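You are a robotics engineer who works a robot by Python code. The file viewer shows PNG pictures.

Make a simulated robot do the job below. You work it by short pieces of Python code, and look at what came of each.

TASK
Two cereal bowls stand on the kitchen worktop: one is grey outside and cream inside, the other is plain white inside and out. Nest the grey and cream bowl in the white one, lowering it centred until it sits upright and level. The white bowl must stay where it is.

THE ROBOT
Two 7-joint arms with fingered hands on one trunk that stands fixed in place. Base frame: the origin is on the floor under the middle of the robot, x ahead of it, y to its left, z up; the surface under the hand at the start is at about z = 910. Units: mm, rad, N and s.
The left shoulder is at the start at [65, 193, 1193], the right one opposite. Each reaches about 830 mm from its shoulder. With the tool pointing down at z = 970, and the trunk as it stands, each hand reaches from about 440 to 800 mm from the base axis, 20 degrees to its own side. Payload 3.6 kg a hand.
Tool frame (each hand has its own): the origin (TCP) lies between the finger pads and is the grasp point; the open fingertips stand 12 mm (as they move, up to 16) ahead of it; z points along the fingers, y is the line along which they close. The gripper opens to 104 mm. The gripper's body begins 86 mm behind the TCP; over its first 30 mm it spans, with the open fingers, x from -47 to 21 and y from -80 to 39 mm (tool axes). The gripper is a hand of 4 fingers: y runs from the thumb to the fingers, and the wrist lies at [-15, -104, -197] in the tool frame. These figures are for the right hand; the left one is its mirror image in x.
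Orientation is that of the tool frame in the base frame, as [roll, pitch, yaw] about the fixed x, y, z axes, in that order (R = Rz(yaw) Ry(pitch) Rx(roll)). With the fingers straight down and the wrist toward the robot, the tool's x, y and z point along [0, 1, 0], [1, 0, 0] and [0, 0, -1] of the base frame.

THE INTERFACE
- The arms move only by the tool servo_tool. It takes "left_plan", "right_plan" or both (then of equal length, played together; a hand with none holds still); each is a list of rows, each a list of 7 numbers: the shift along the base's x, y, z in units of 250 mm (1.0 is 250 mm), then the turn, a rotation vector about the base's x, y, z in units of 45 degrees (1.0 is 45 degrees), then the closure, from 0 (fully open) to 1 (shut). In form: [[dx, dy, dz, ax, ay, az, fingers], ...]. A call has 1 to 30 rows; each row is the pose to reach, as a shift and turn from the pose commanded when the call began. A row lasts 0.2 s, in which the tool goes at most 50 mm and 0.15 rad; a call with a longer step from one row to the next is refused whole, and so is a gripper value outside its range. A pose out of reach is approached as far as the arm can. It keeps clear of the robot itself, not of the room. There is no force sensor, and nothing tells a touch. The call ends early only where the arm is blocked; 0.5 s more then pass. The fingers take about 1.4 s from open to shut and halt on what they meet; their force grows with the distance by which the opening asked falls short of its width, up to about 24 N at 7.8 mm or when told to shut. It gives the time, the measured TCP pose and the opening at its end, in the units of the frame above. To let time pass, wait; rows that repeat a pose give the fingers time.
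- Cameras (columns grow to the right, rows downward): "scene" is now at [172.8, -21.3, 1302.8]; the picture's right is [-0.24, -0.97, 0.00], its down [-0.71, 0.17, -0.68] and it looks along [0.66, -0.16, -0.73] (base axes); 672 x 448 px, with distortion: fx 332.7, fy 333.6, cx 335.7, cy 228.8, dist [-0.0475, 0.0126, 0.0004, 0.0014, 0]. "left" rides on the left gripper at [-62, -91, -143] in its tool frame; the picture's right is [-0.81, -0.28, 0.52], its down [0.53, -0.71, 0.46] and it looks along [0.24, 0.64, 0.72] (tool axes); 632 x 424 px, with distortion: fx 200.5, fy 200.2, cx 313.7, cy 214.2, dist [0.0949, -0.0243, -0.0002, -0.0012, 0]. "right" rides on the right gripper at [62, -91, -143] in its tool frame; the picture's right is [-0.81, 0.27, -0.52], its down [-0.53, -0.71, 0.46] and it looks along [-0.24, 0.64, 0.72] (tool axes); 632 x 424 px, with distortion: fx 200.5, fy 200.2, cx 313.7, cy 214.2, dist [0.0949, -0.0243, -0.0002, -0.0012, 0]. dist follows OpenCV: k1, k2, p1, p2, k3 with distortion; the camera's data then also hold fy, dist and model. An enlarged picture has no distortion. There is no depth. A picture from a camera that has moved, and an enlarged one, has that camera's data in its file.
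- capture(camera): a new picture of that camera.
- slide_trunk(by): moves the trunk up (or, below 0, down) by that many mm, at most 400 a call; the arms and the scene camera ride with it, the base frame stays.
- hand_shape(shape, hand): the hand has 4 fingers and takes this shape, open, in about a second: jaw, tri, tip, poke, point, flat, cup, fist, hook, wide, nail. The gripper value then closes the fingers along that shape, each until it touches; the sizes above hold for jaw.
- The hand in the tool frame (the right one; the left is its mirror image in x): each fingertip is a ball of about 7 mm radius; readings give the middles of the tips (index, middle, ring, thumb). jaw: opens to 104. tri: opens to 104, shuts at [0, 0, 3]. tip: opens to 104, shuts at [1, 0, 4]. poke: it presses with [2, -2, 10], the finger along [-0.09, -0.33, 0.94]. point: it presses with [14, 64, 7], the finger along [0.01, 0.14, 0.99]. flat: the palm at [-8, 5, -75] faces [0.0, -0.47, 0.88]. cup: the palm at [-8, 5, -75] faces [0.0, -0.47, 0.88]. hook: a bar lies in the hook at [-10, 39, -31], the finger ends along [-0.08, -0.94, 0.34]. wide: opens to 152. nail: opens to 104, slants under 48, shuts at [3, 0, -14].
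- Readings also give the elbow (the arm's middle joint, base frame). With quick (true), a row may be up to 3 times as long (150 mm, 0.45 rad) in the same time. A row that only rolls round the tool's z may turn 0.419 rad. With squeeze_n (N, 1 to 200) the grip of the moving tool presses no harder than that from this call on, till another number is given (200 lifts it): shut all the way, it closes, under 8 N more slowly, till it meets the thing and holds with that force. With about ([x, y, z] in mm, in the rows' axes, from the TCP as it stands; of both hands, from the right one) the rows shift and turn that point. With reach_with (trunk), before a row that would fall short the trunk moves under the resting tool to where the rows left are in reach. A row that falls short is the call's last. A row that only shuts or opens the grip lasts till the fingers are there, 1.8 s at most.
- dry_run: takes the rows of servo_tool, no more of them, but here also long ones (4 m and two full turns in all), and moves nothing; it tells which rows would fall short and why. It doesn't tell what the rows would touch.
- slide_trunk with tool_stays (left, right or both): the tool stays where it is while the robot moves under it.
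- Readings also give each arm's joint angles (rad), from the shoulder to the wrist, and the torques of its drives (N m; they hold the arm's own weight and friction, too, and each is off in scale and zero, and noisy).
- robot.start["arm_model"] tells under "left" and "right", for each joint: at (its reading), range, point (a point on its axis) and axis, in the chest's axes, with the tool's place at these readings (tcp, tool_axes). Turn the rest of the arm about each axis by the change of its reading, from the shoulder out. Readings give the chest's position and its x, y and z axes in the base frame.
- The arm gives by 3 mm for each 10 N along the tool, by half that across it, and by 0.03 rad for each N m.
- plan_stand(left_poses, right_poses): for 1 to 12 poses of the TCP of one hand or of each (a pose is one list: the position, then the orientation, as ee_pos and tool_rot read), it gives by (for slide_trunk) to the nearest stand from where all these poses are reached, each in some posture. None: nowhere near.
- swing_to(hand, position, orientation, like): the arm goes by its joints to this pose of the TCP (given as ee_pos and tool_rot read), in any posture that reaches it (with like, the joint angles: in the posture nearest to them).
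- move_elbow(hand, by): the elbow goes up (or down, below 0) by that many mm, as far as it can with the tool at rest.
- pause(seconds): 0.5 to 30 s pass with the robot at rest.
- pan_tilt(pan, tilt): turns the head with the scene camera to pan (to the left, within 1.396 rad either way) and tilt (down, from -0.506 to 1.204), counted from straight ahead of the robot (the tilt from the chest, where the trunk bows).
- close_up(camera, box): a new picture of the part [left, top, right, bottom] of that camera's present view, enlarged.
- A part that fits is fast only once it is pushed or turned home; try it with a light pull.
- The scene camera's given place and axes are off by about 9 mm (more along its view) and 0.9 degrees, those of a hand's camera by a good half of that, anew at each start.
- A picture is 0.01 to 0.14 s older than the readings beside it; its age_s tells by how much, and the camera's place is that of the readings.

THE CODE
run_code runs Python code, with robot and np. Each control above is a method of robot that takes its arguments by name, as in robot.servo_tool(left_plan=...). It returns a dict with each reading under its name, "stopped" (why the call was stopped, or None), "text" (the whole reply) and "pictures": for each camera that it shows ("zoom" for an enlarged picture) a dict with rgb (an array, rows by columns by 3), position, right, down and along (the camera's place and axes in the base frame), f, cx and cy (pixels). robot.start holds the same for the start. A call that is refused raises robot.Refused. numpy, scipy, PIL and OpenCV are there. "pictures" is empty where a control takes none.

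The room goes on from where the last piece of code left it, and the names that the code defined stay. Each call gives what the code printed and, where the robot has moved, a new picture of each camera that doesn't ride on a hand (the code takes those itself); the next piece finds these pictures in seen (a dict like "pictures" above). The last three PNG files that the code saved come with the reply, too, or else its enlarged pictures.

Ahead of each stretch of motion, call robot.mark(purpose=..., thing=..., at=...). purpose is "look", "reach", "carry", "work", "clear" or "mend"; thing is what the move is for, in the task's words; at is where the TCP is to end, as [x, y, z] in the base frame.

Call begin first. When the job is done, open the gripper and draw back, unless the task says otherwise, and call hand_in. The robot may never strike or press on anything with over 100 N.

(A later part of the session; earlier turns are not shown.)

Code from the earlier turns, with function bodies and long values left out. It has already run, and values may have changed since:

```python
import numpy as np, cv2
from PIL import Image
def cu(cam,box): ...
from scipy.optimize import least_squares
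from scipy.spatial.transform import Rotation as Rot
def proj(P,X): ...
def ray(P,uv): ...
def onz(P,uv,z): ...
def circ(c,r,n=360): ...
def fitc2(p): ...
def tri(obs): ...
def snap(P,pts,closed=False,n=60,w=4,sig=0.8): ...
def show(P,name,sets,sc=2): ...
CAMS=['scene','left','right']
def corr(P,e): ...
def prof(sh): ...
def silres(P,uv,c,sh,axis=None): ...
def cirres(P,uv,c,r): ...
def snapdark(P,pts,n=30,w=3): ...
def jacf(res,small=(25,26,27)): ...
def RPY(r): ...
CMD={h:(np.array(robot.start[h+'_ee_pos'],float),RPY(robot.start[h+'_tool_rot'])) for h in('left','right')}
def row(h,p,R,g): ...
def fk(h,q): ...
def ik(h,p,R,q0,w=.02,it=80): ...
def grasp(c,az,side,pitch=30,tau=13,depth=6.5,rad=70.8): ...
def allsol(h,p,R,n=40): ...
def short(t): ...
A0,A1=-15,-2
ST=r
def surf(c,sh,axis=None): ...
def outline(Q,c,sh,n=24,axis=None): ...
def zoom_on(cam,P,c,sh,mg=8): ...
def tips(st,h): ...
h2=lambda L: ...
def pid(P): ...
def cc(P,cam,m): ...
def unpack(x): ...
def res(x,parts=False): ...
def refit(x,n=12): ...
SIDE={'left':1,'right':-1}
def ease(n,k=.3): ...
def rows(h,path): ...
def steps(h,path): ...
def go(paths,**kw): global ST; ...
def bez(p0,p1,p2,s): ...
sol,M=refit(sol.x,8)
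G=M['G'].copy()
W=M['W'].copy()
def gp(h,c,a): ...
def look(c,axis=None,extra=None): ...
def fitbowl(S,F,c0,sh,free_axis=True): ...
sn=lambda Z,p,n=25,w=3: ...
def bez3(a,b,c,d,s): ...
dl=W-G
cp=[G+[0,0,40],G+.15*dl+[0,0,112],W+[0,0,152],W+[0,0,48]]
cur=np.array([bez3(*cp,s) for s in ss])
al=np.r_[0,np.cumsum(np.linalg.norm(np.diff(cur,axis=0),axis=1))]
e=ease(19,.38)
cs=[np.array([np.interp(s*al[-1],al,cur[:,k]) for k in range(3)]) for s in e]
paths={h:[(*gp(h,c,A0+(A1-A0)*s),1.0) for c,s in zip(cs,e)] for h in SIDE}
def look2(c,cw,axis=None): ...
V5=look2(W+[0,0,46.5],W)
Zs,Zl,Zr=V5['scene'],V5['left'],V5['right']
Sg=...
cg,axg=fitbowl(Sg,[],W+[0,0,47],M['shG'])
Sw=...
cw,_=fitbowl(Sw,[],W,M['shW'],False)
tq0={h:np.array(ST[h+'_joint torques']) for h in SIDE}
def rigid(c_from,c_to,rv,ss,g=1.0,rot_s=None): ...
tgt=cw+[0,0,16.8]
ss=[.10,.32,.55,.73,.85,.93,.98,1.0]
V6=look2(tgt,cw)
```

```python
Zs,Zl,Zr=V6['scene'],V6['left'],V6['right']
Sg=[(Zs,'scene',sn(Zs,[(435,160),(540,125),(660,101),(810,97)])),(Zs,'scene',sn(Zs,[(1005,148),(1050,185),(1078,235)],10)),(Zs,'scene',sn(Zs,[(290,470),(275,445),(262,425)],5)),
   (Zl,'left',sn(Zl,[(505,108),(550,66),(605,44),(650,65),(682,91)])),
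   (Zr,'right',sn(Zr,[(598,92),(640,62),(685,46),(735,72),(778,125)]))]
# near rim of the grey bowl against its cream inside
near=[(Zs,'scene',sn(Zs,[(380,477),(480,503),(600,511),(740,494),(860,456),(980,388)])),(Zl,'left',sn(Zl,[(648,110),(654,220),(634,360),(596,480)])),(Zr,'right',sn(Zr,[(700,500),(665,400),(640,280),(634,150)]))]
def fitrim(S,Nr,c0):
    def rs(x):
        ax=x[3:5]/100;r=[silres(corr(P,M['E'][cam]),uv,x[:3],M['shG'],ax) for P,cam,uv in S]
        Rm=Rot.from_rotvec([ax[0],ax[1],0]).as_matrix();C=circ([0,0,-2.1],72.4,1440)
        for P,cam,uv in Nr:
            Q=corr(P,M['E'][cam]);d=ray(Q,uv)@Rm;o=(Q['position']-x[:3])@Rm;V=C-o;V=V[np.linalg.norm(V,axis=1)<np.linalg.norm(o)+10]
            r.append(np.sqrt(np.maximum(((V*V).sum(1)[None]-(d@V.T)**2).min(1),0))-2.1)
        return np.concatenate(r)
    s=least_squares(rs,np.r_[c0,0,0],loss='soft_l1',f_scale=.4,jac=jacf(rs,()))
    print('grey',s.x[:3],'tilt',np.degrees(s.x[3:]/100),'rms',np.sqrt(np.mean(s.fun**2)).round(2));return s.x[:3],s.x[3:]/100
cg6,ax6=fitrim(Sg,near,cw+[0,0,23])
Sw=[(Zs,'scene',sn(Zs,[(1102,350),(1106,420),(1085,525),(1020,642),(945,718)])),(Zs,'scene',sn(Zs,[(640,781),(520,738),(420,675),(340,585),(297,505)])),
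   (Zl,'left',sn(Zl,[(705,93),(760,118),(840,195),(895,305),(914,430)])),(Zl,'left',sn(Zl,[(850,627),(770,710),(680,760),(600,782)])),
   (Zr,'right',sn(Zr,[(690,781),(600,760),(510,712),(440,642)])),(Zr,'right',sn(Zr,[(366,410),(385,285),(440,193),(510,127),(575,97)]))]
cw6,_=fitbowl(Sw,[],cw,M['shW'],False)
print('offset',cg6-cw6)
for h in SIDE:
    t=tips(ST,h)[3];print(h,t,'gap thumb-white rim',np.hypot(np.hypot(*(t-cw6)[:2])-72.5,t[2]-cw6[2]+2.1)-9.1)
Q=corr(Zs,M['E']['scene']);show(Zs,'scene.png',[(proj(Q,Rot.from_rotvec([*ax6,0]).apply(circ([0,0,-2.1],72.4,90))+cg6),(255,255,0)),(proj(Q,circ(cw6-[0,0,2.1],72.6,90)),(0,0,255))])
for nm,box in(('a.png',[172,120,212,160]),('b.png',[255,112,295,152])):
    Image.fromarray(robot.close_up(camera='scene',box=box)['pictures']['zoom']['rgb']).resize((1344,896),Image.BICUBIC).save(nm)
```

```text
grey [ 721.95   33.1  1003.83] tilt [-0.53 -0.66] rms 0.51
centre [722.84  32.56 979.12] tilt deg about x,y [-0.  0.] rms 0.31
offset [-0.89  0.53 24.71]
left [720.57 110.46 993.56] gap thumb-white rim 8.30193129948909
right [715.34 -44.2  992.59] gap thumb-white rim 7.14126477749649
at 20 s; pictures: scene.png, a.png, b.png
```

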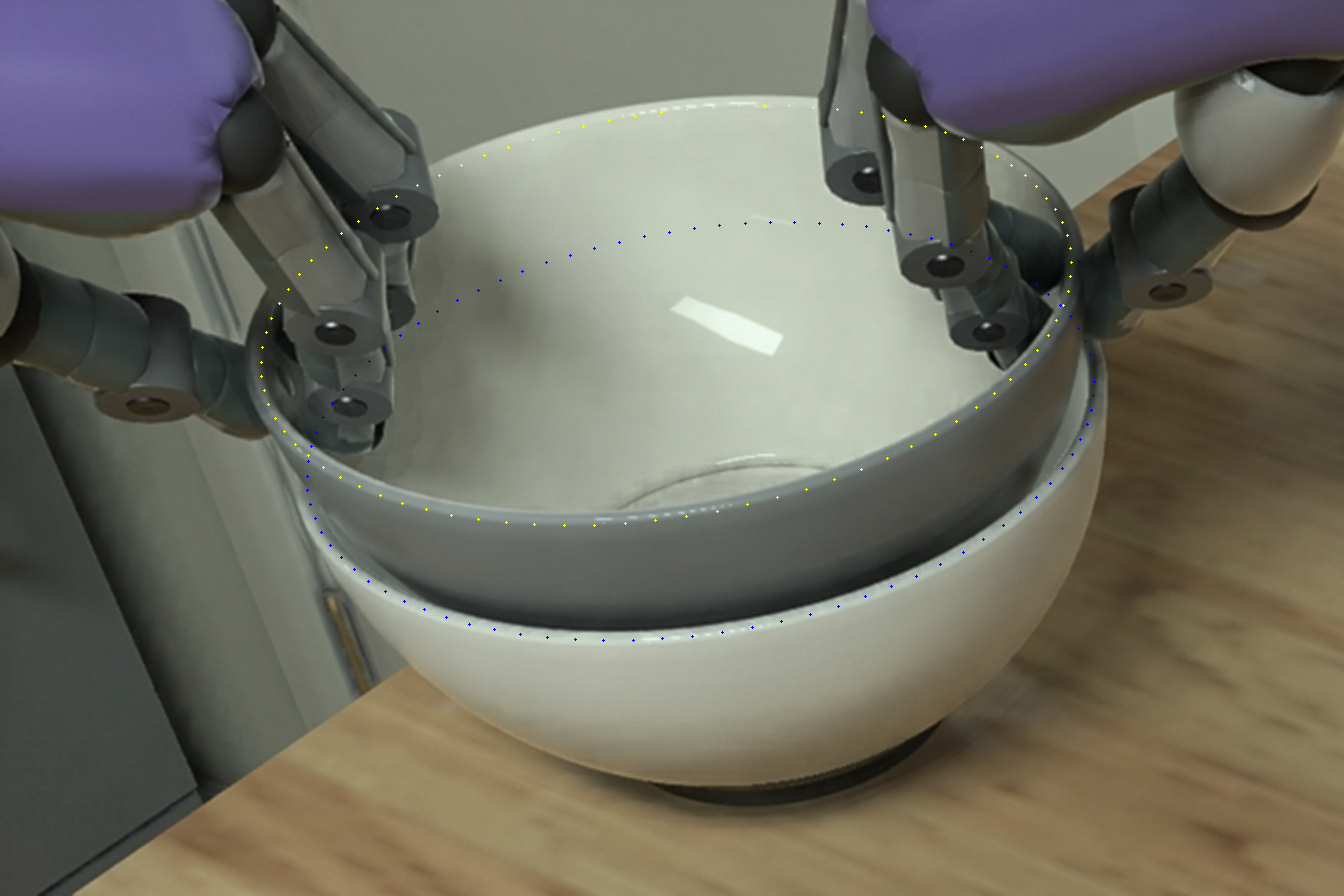

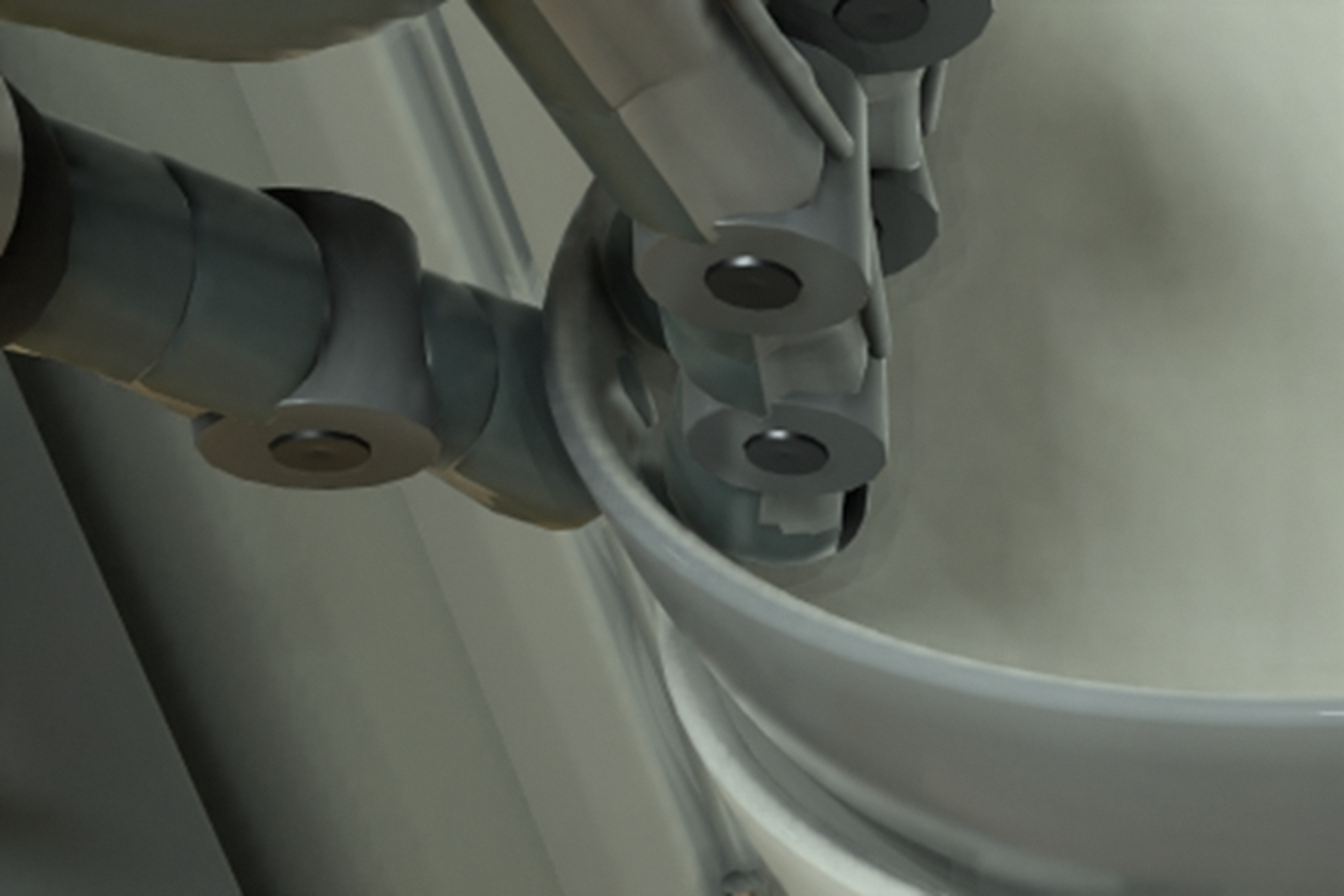

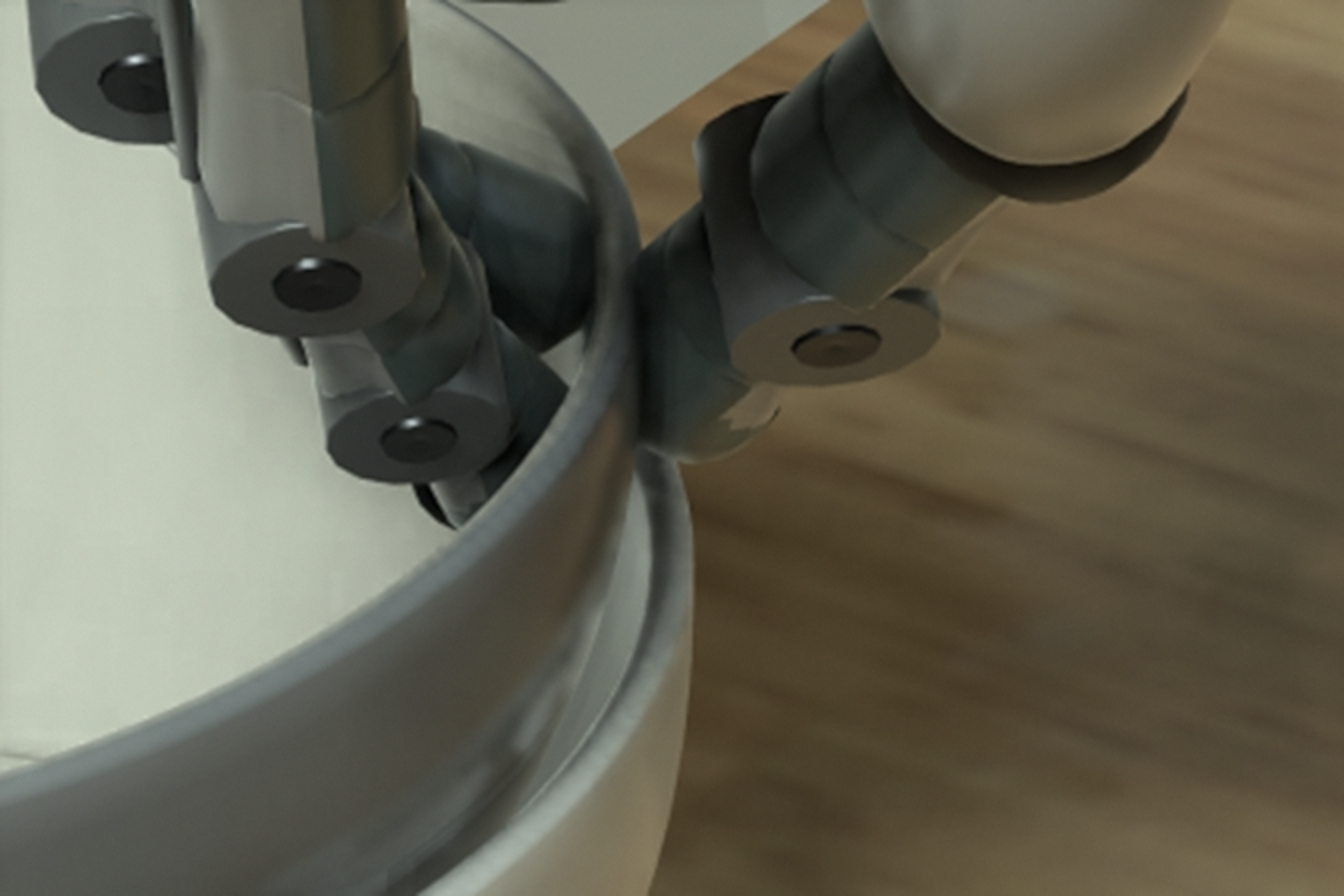

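```python
paths={}
for h,s in SIDE.items():
    p0,Ra=CMD[h];p1=p0+[0,0,4.5]
    P=[(p1,Ra,1.0),(p1,Ra,0.70)]
    cpp=[p1,p1+[-8,0,75],p1+[-40,s*25,105],p1+[-130,s*85,115]]
    e=ease(11,.35)
    for t in e:
        q=bez3(*cpp,t);lat=abs(q[1]-p1[1]);P.append((q,Ra,float(0.70*np.clip(1-(lat-5)/70,0,1))))
    paths[h]=P;print(steps(h,P))
print(np.array([np.r_[p-CMD['left'][0],g] for p,_,g in paths['left']]))
d=robot.dry_run(**{h+'_plan':rows(h,paths[h]) for h in SIDE});print(short(d['text']))
if 'every row is in reach' in d['text']:
    robot.mark(purpose='clear',thing='grey and cream bowl',at=[float(v) for v in paths['right'][-1][0]])
    r=go(paths)
    V7=look2(cg6,cw6)
```

```text
(np.float64(28.36899354086295), 0.0)
(np.float64(28.36899354086302), 0.0)
[[   0.      0.      4.5     1.  ]
 [   0.      0.      4.5     0.7 ]
 [  -0.63    0.05    9.95    0.7 ]
 [  -2.93    0.68   24.54    0.7 ]
 [  -7.83    3.01   43.91    0.7 ]
 [ -16.      7.9    63.19    0.67]
 [ -27.32   15.32   79.41    0.6 ]
 [ -42.09   25.34   92.62    0.5 ]
 [ -60.66   38.07  103.09    0.37]
 [ -83.15   53.43  111.03    0.22]
 [-106.05   68.95  116.12    0.06]
 [-123.46   80.64  118.73    0.  ]
 [-130.     85.    119.5     0.  ]]
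every row is in reach
stopped None clock 23.6
left [590.4, 188.8, 1110.5] err [-0.46 -0.07  0.26] [-0.11 -0.13  0.12] w 96.9 [[-8.9, 57.1, 3.3], [8.4, 58.8, 4.6], [25.0, -6.6, -55.8], [0.1, -59.6, 2.0]] 
   q [1.904, 1.016, -1.173, 1.587, 1.998, -1.016, -1.21] tq [14.0, 0.79, 7.47, -0.02, 0.38, 0.45, -0.2]
right [586.0, -123.9, 1109.9] err [ 0.13  0.15 -0.18] [ 0.02 -0.15 -0.03] w 102.8 [[8.2, 56.8, 2.8], [-7.9, 58.8, 4.1], [-25.1, -6.8, -55.3], [-0.4, -58.8, 1.7]] 
   q [1.484, 0.66, -0.501, 1.728, 1.415, -1.344, -0.876] tq [16.79, 1.74, 4.3, 2.58, 0.25, 1.05, 0.1]
chest [46.8, 0.1, 1202.3]
at 26 s; pictures: scene, left.png, right.png, scene.png
```

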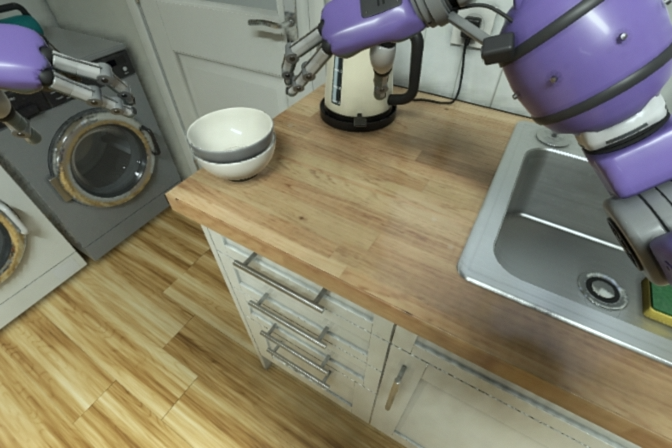

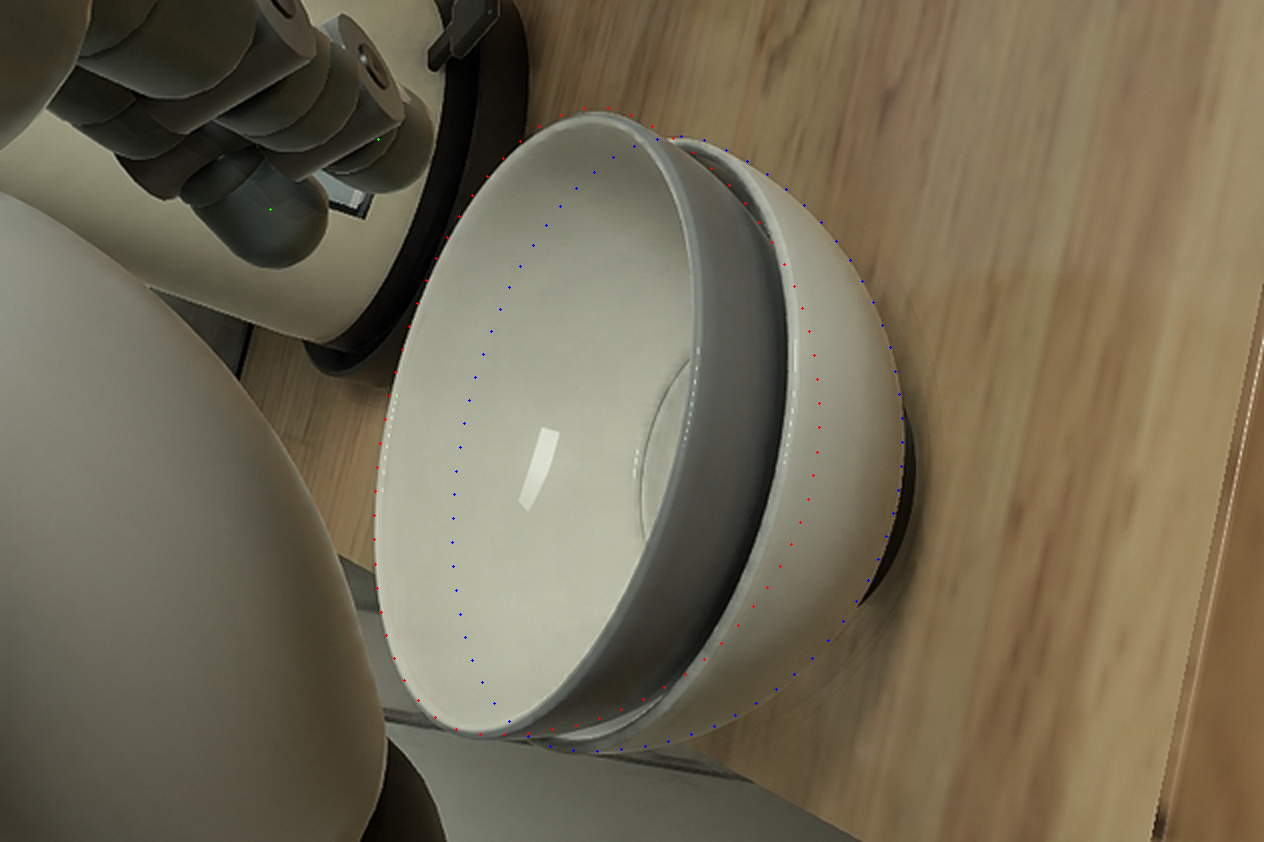

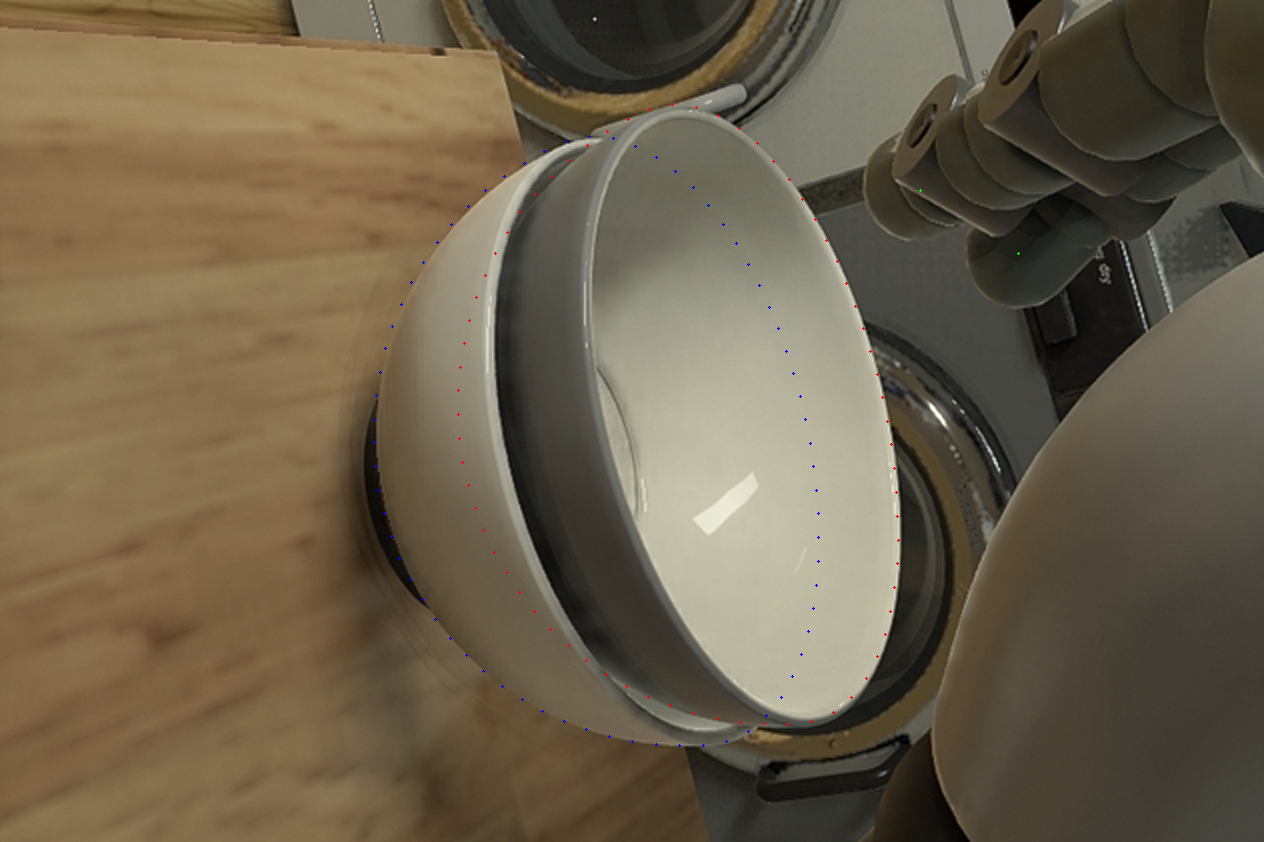

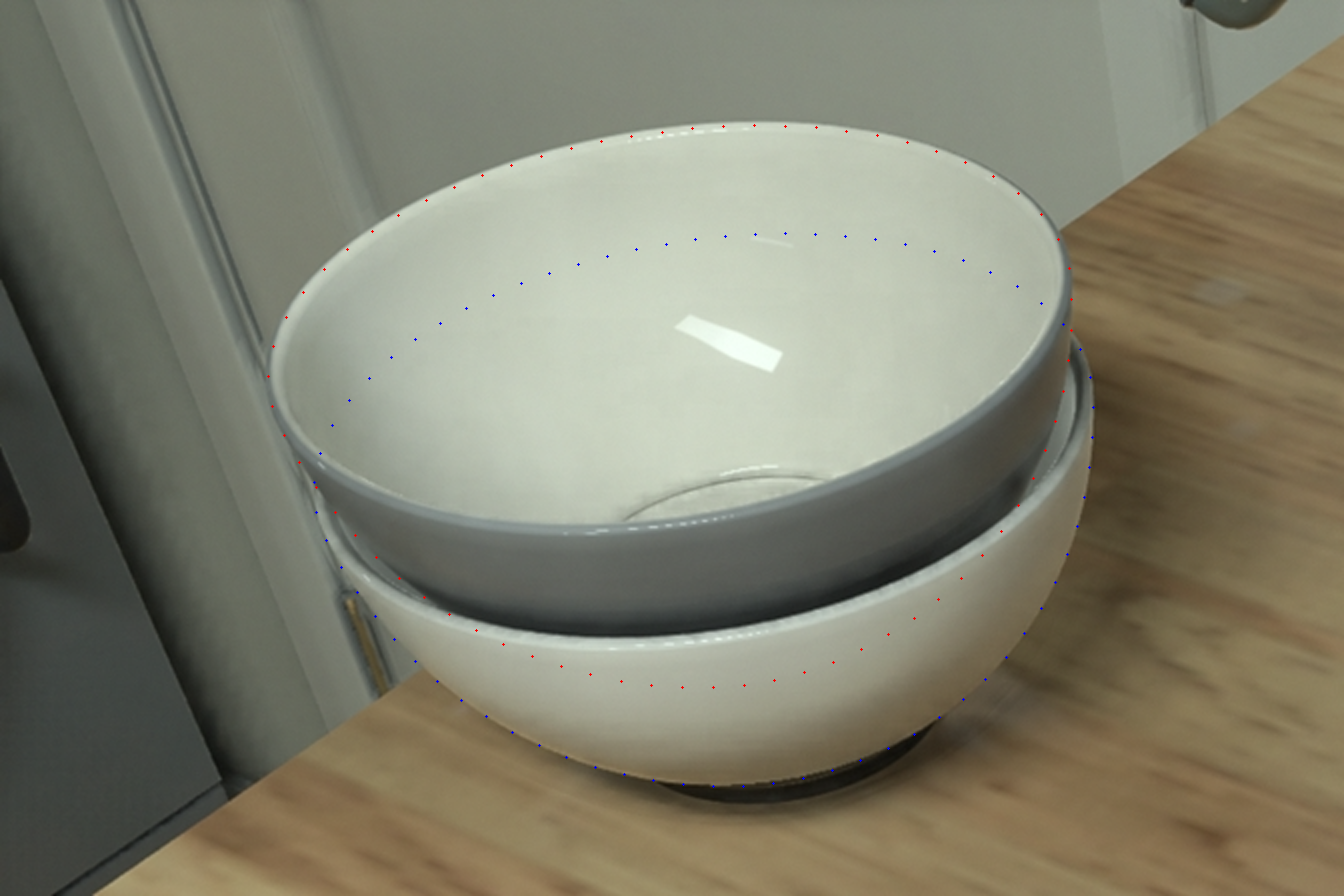

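```python
Zs,Zl,Zr=V7['scene'],V7['left'],V7['right']
Sg=[(Zs,'scene',sn(Zs,[(280,425),(270,365),(310,280),(420,200),(580,143),(760,122),(920,142),(1020,190),(1068,265)],60)),
    (Zl,'left',sn(Zl,[(480,737),(420,705),(380,610),(378,470),(410,325),(470,205),(540,130),(598,112),(655,133)],60)),
    (Zr,'right',sn(Zr,[(745,130),(810,210),(865,325),(897,470),(895,600),(865,690),(815,724)],50))]
near=[(Zs,'scene',sn(Zs,[(380,485),(480,515),(600,523),(740,505),(870,464),(990,395)])),(Zl,'left',sn(Zl,[(680,205),(694,320),(680,450),(635,575),(570,675)])),(Zr,'right',sn(Zr,[(700,640),(645,540),(605,410),(594,280)]))]
cg7,ax7=fitrim(Sg,near,cg6)
Sw=[(Zs,'scene',sn(Zs,[(1085,360),(1093,430),(1070,548),(1010,655),(945,715)])),(Zs,'scene',sn(Zs,[(650,780),(540,744),(430,675),(360,595),(318,515)])),
   (Zl,'left',sn(Zl,[(690,139),(760,170),(830,235),(883,325),(904,400)])),(Zl,'left',sn(Zl,[(850,615),(780,688),(690,737),(600,753)])),
   (Zr,'right',sn(Zr,[(690,746),(600,733),(510,690),(435,618)])),(Zr,'right',sn(Zr,[(380,390),(410,290),(465,212),(530,162),(585,140)]))]
cw7,_=fitbowl(Sw,[],cw,M['shW'],False)
print('grey - white',cg7-cw7,'white moved',cw7-W)
```

```text
grey [ 722.51   33.54 1003.27] tilt [-0.08 -0.77] rms 0.42
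centre [723.66  32.77 978.68] tilt deg about x,y [-0.  0.] rms 0.36
grey - white [-1.16  0.78 24.59] white moved [ 0.99 -0.11 -1.33]
at 26 s; pictures: none, as the robot has not moved
```

Request:
hand_in()

```text
Handed in.
```

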